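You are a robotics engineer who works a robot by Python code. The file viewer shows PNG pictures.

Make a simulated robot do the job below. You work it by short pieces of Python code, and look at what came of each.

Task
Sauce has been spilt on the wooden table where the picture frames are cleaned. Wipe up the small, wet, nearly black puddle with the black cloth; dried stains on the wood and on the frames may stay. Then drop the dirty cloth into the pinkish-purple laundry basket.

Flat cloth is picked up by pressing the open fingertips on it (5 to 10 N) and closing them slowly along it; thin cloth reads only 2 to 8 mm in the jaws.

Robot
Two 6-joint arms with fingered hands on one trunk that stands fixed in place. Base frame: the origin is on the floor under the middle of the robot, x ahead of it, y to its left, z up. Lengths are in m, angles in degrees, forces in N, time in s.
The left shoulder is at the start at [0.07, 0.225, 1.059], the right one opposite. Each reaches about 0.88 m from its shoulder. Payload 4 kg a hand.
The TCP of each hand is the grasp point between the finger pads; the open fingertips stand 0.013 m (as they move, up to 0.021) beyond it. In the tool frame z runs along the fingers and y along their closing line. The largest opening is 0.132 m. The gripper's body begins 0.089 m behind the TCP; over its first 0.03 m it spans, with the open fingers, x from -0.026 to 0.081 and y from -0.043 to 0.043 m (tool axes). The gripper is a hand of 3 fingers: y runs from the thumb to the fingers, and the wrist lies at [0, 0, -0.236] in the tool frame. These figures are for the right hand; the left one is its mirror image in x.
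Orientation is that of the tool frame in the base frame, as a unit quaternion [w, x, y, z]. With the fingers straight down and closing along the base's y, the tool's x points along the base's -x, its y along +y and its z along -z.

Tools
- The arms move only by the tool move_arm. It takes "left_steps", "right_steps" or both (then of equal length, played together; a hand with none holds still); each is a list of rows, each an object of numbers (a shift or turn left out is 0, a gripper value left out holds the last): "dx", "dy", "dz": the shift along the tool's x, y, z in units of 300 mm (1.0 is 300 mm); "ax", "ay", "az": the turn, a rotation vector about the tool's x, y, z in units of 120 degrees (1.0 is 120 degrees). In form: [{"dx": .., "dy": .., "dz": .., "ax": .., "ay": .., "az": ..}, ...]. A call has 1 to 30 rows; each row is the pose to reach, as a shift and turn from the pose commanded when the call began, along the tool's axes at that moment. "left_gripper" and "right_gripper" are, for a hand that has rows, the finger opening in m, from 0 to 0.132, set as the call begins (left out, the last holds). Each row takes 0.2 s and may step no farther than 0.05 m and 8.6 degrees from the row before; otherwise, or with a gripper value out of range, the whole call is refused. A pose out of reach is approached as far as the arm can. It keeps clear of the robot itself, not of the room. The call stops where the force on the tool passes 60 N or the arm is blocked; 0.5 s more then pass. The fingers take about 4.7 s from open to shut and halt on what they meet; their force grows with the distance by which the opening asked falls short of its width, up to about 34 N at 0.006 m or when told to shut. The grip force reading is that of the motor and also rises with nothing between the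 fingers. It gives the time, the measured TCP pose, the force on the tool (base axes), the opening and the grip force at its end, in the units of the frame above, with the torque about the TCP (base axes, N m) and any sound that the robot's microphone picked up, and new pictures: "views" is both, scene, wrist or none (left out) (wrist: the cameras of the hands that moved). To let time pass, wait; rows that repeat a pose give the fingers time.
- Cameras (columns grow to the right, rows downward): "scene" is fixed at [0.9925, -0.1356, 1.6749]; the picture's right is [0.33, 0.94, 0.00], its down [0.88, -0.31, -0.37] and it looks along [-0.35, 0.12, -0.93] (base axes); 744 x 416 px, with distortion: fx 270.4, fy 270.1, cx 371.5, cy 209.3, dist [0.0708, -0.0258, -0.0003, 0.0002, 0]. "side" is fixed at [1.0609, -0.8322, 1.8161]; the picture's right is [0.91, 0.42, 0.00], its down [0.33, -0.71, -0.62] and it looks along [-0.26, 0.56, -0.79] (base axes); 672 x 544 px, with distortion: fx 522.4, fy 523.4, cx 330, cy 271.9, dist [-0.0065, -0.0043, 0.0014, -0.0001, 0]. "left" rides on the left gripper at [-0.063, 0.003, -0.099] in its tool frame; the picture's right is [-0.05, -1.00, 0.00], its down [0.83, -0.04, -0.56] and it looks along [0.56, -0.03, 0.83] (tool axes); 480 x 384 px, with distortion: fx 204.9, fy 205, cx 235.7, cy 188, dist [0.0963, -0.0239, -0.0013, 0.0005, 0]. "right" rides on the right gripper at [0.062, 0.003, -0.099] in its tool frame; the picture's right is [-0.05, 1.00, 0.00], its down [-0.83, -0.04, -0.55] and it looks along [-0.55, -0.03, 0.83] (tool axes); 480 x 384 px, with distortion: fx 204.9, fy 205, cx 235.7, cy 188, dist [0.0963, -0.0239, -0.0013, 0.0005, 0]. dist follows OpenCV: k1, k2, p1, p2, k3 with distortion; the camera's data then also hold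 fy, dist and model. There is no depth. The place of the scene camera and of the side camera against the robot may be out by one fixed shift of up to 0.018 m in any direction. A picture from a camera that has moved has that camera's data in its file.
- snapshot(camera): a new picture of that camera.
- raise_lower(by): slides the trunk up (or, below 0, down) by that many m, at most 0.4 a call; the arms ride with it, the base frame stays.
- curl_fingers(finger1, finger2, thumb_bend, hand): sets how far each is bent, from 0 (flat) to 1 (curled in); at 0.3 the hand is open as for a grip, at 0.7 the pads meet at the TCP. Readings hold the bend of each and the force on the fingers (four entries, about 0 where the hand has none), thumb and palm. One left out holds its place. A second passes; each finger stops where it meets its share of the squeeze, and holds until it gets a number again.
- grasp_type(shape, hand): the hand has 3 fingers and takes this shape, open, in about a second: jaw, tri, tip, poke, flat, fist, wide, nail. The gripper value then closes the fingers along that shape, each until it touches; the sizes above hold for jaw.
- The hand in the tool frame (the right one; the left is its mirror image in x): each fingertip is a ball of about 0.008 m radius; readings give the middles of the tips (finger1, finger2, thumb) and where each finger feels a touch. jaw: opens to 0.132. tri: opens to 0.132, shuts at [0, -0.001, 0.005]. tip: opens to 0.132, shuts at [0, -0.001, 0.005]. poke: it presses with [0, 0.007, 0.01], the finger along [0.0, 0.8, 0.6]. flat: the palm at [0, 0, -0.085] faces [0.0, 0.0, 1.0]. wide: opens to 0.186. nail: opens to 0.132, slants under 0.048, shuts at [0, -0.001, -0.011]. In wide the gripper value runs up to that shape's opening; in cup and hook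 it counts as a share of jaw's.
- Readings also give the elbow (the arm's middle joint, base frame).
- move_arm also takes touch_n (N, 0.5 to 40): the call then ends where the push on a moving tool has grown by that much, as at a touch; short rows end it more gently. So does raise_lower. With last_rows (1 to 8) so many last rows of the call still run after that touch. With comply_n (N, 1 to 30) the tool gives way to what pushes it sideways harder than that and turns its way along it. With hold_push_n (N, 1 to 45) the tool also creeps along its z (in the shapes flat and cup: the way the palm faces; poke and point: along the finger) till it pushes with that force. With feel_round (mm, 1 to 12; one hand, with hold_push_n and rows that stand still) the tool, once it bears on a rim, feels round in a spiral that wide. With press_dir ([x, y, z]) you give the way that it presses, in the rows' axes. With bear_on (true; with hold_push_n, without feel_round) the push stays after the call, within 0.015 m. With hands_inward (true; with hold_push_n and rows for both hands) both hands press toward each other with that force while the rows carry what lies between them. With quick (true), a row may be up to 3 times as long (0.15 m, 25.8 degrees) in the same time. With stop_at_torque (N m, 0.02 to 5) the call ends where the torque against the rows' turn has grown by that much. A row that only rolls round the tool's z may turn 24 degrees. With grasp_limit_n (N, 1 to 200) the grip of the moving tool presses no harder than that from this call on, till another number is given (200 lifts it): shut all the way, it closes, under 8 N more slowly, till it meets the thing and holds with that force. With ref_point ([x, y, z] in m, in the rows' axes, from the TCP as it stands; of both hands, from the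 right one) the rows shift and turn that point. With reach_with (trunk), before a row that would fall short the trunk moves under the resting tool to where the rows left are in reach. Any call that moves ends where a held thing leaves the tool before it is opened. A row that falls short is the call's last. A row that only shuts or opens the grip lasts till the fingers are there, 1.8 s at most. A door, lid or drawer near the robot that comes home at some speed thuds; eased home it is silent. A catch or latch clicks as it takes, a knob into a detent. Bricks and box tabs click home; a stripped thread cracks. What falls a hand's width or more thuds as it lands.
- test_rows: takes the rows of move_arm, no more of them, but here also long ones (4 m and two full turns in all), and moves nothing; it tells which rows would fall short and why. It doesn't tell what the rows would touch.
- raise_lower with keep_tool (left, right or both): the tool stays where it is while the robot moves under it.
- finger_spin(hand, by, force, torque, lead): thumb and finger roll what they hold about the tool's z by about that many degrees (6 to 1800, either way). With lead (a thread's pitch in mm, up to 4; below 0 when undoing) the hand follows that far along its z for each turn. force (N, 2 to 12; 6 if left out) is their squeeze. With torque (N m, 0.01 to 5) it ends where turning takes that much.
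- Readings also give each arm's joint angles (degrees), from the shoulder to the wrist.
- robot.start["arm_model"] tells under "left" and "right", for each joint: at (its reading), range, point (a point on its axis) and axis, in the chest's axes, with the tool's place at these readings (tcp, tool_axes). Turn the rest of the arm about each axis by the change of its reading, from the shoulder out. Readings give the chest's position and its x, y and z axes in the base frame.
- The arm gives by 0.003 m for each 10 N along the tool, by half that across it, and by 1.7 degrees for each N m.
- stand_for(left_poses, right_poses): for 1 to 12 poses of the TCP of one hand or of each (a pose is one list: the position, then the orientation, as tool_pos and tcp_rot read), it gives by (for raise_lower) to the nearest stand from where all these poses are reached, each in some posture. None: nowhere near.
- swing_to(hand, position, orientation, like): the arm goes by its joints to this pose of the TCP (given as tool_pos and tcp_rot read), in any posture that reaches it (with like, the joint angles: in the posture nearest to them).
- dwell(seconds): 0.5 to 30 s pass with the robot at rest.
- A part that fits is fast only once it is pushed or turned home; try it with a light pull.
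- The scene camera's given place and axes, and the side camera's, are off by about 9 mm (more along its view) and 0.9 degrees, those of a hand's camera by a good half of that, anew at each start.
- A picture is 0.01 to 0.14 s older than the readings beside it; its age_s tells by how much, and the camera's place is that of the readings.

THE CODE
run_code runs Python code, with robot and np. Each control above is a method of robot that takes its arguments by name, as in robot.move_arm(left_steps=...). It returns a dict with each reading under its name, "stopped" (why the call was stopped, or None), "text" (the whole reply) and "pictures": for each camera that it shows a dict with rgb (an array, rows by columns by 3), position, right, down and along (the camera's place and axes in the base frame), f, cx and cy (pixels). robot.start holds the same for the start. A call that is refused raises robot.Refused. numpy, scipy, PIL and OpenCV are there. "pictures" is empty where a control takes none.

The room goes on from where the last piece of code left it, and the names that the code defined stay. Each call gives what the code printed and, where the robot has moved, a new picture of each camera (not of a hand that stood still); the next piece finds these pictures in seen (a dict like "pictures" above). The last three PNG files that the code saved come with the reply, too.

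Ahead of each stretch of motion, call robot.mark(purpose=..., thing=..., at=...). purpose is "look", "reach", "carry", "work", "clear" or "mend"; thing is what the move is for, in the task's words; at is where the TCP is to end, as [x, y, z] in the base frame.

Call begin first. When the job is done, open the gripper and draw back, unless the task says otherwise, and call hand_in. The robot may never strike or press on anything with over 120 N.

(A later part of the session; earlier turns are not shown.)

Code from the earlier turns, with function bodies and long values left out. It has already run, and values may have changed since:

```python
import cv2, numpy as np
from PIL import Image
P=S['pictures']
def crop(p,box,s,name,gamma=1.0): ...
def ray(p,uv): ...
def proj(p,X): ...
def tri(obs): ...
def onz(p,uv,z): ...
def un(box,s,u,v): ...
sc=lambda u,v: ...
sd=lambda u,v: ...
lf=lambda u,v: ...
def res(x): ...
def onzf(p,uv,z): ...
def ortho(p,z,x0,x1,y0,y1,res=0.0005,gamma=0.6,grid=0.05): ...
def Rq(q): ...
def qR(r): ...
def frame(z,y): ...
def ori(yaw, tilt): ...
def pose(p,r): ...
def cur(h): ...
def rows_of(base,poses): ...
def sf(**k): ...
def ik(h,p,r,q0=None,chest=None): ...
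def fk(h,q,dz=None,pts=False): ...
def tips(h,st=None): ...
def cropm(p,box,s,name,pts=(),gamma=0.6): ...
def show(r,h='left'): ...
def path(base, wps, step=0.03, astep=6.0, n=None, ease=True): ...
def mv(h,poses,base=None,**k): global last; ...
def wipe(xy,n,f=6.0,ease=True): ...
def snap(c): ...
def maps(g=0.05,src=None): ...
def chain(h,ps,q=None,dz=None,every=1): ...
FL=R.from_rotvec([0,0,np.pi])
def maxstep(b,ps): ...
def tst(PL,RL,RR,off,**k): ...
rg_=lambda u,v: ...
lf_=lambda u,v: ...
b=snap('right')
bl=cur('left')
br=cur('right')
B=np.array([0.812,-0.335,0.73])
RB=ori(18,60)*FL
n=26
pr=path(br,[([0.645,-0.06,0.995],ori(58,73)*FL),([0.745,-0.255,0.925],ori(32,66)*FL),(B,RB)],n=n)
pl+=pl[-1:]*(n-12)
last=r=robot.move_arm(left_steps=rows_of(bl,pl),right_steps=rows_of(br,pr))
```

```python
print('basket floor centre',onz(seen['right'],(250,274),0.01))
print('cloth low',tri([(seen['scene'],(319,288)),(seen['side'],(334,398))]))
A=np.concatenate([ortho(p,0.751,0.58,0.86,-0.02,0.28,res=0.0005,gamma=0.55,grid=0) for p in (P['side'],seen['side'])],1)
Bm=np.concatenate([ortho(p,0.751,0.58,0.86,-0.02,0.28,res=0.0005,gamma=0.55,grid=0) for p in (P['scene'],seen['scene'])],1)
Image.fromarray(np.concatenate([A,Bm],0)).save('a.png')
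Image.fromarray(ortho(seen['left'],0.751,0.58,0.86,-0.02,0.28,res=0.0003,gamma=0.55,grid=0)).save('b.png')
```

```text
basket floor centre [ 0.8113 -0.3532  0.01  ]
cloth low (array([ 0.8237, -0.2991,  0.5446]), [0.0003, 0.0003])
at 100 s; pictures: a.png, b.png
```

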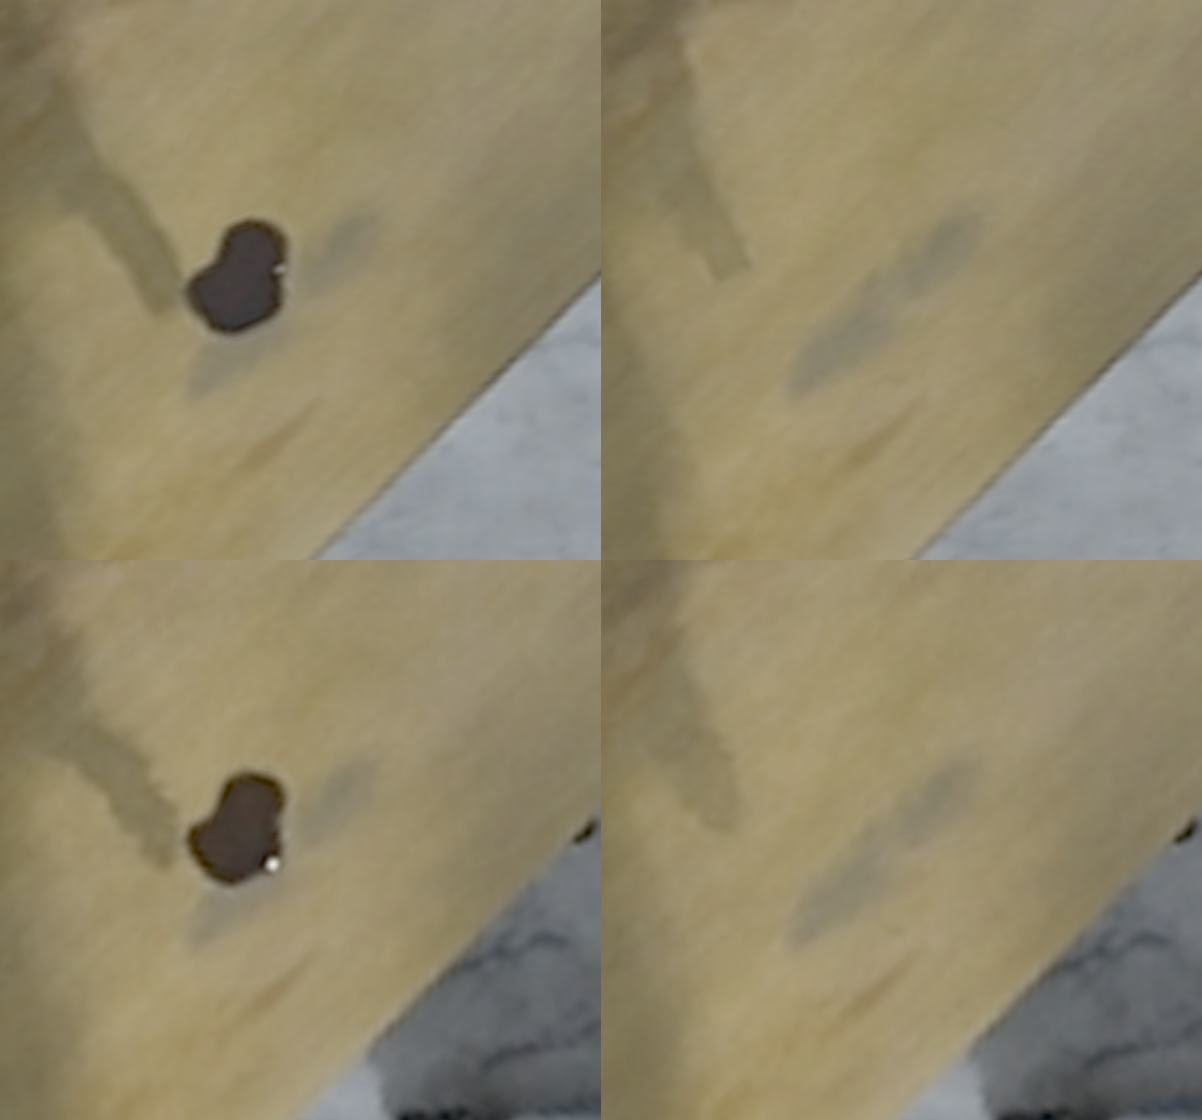

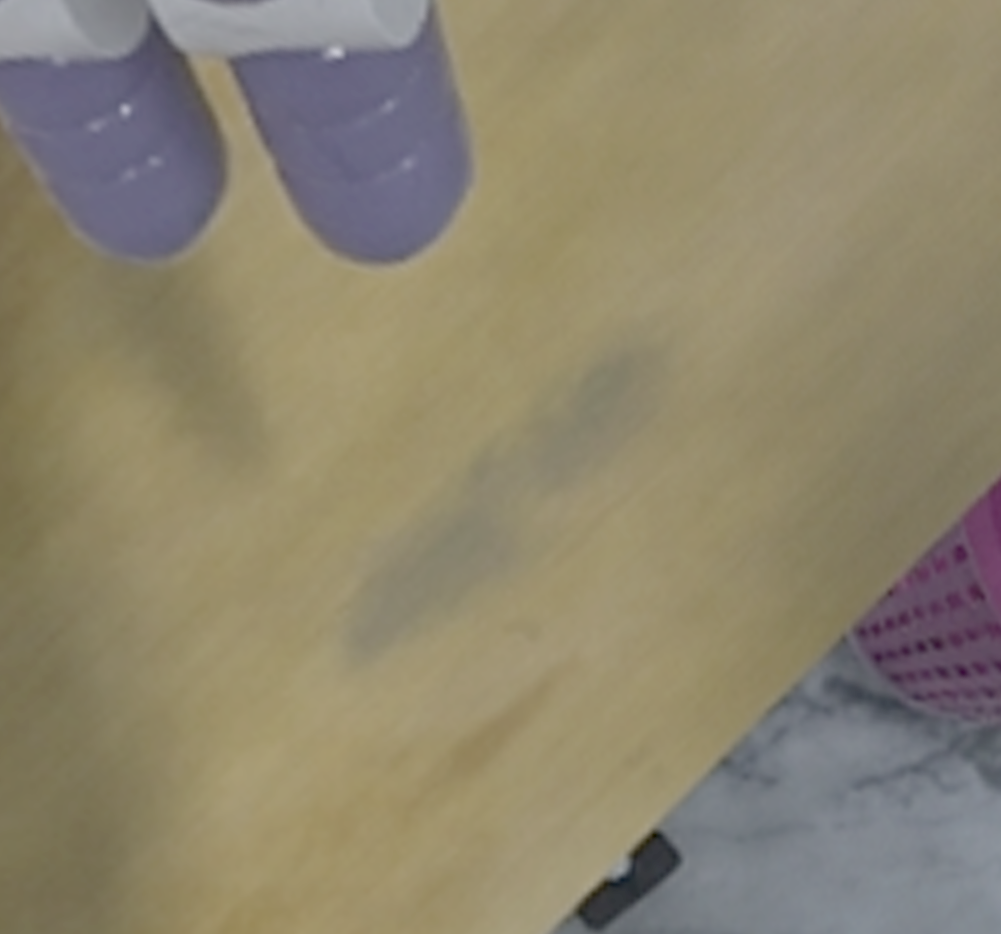

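```python
robot.mark(purpose='carry',thing='dirty cloth',at=[0.812,-0.335,0.573])
last=r=robot.raise_lower(by=-0.16)
print(r['stopped'],r['right_tool_pos'],r['left_tool_pos'],r['left_contact_force'],r['right_contact_force'])
a=snap('side');cropm(a,(230,330,430,540),5,'a.png',(),0.6)
if r['stopped'] is None:
    robot.mark(purpose='clear',thing='dirty cloth',at=r['right_tool_pos'])
    last=r=robot.move_arm(right_steps=[{'dz':0.0}],right_gripper=0.1)
    show(r,'right');print(r['text'][-300:])
```

```text
None [0.8121, -0.3341, 0.5738] [0.6136, 0.1984, 0.88] [0.0, -0.2, -0.2] [0.3, -0.3, -0.2]
stopped: None t 106.9
  right tool_pos [0.8135, -0.3343, 0.5732]
  right tcp_rot [-0.079, 0.857, 0.135, 0.491]
  right contact_force [-0.5, 0.1, -0.1]
  right grip_width 0.0963
  right grip_force 0.0
  right finger forces [0.1, 0.0, 0.0, 0.0, 0.1, 0.0]
  right fingertips [[0.0126, 0.0574, 0.0061], [-0.0117, 0.0585, 0.0056], [0.0005, -0.0588, 0.0049]]
  right joint angles [98.6, 19.1, 0.0, 54.8, 107.1, -31.5, -42.9]
  chest [0.0168, -0.0003, 0.899]
 0.0, 54.8, 107.1, -31.5, -42.9]
right_elbow: [0.3741, -0.3307, 0.9176]
right joints allow a turn about the tool's z of: [210.0, -130.0]
trunk travel left (down, up): [-0.432, 0.408]
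chest position: [0.0168, -0.0003, 0.899]
chest axes: [[0.9998, 0.0, -0.0192], [0.0, 1.0, 0.0], [0.0192, 0.0, 0.9998]]
at 107 s; pictures: scene, right, left, side, a.png
```

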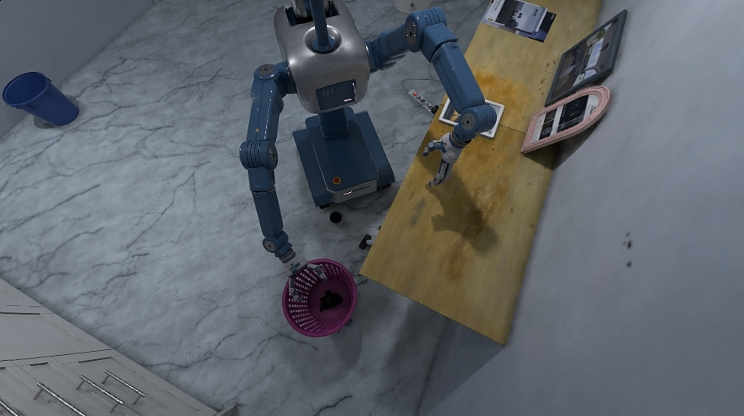

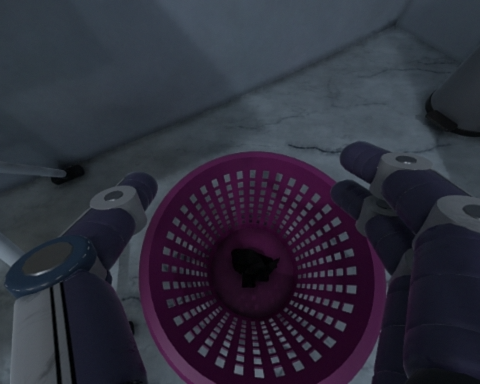

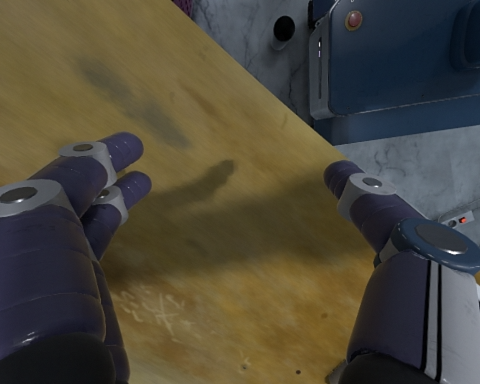

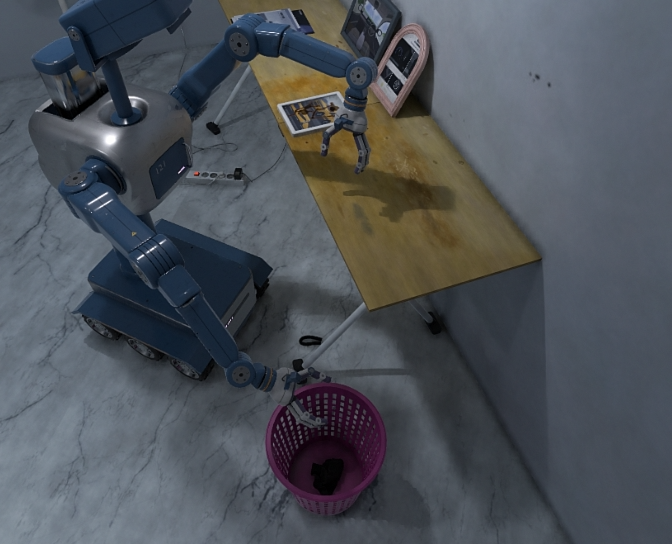

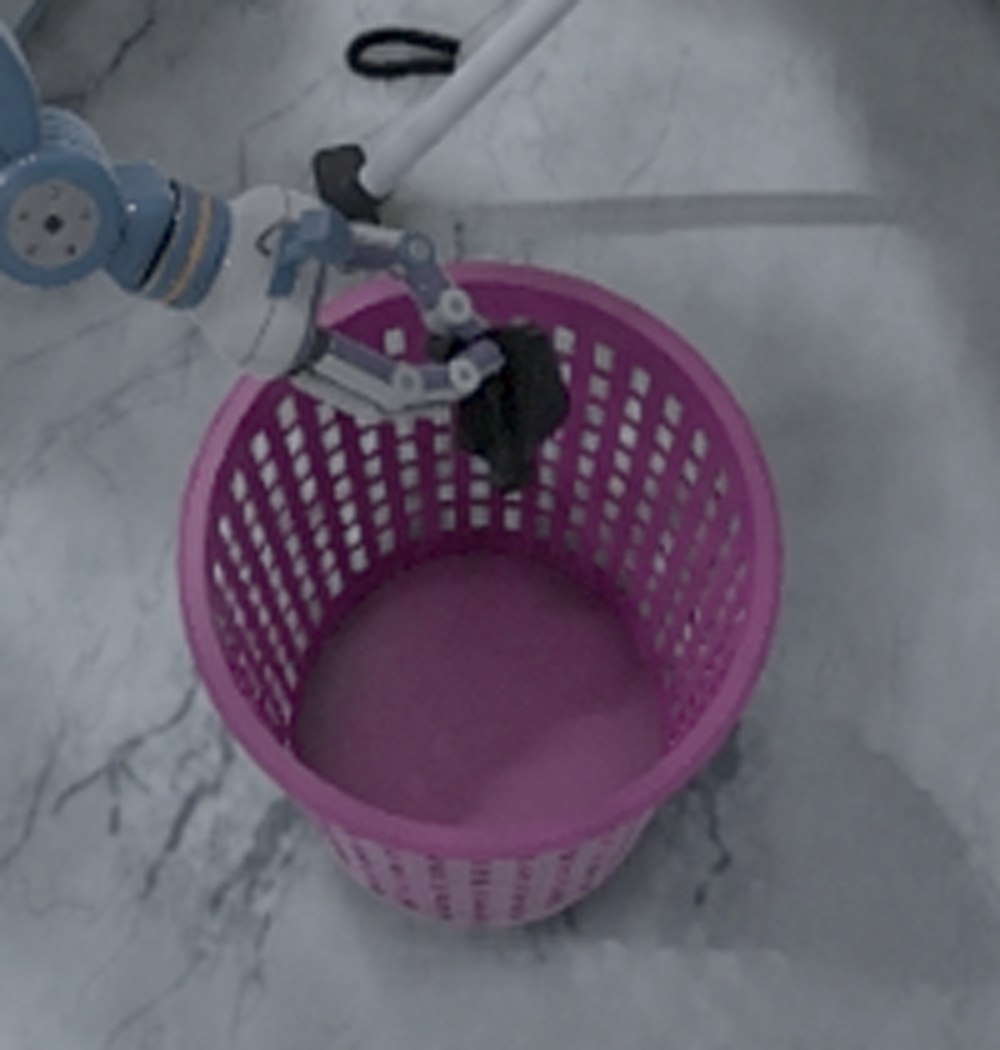

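```python
cropm(seen['left'],(0,0,300,200),4,'a.png',(),0.6)
robot.mark(purpose='clear',thing='laundry basket',at=[0.813,-0.334,0.733])
last=r=robot.raise_lower(by=0.16)
print(r['stopped'],r['right_tool_pos'],r['left_tool_pos'],r['left_grip_width'],r['right_grip_width'])
a=snap('side')
Image.fromarray(np.concatenate([P['side']['rgb'],a['rgb']],1)).save('b.png')
```

```text
None [0.8127, -0.3335, 0.7329] [0.6144, 0.1984, 1.039] 0.0989 0.0963
at 110 s; pictures: scene, right, left, side, a.png, b.png
```

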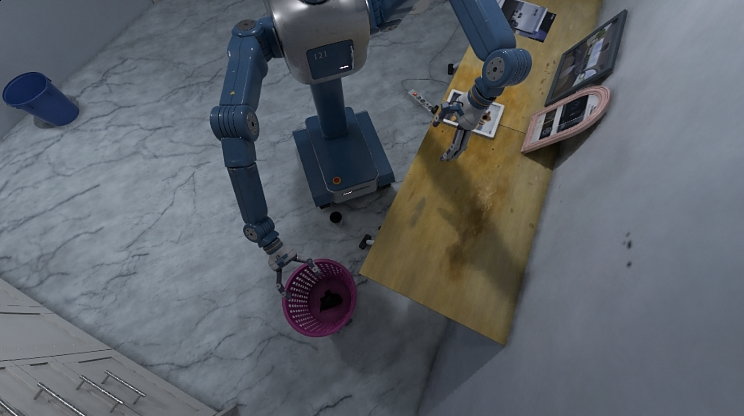

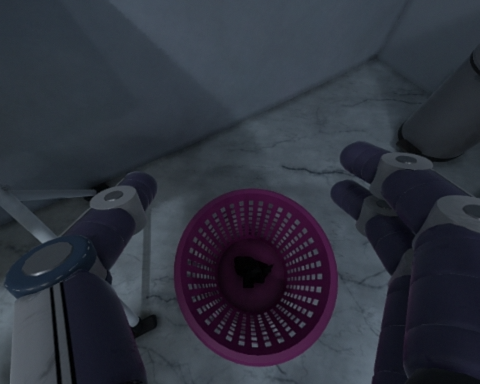

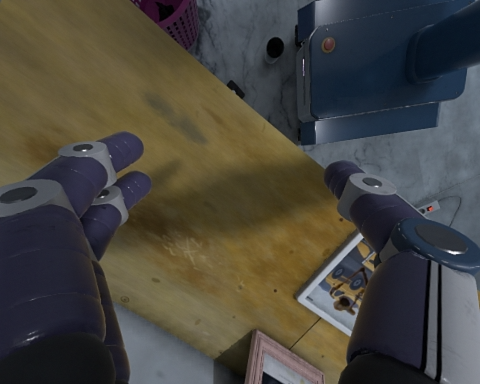

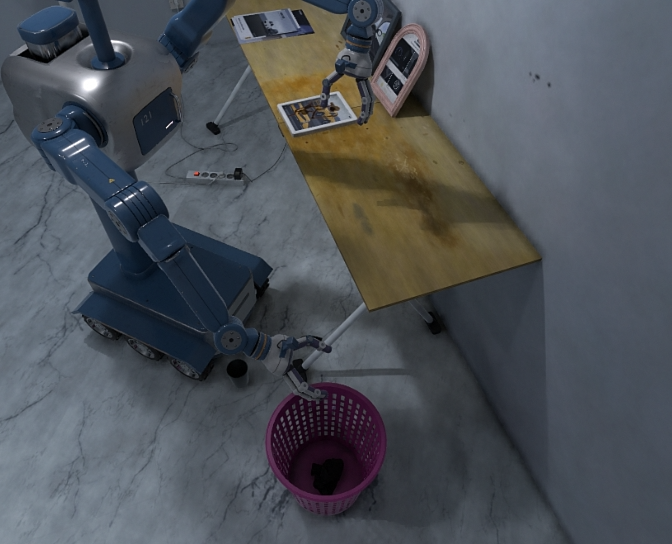

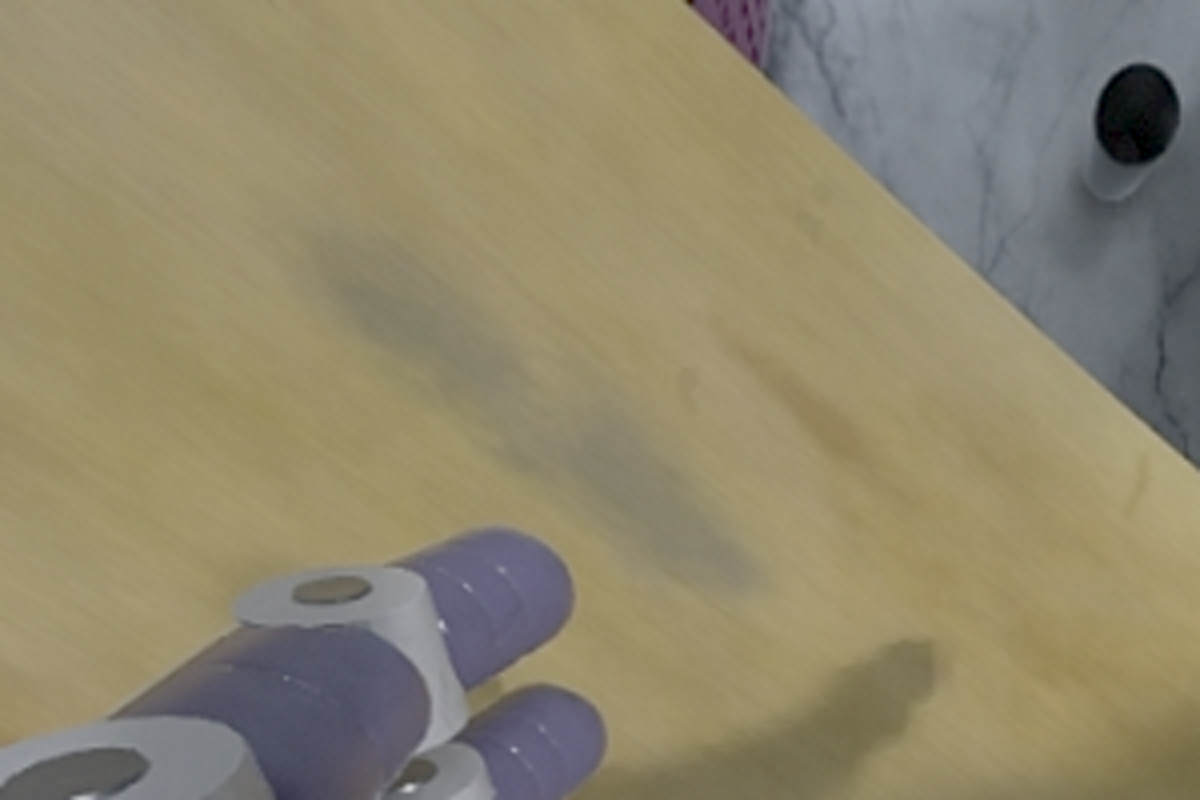

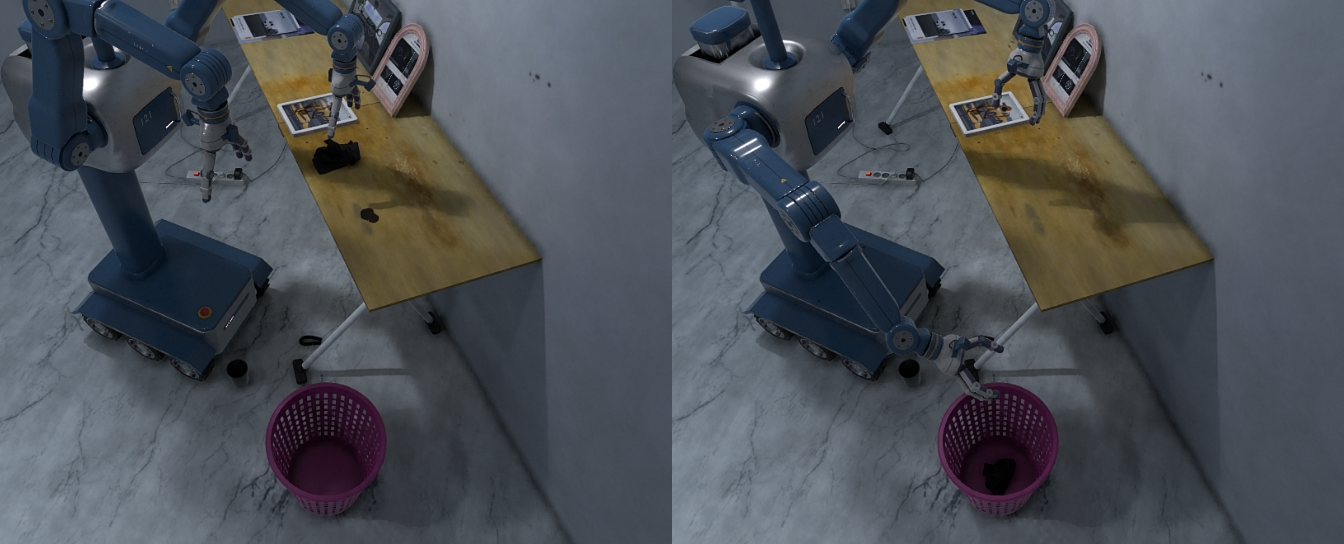

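Request:
hand_in()

```text
Handed in.
```

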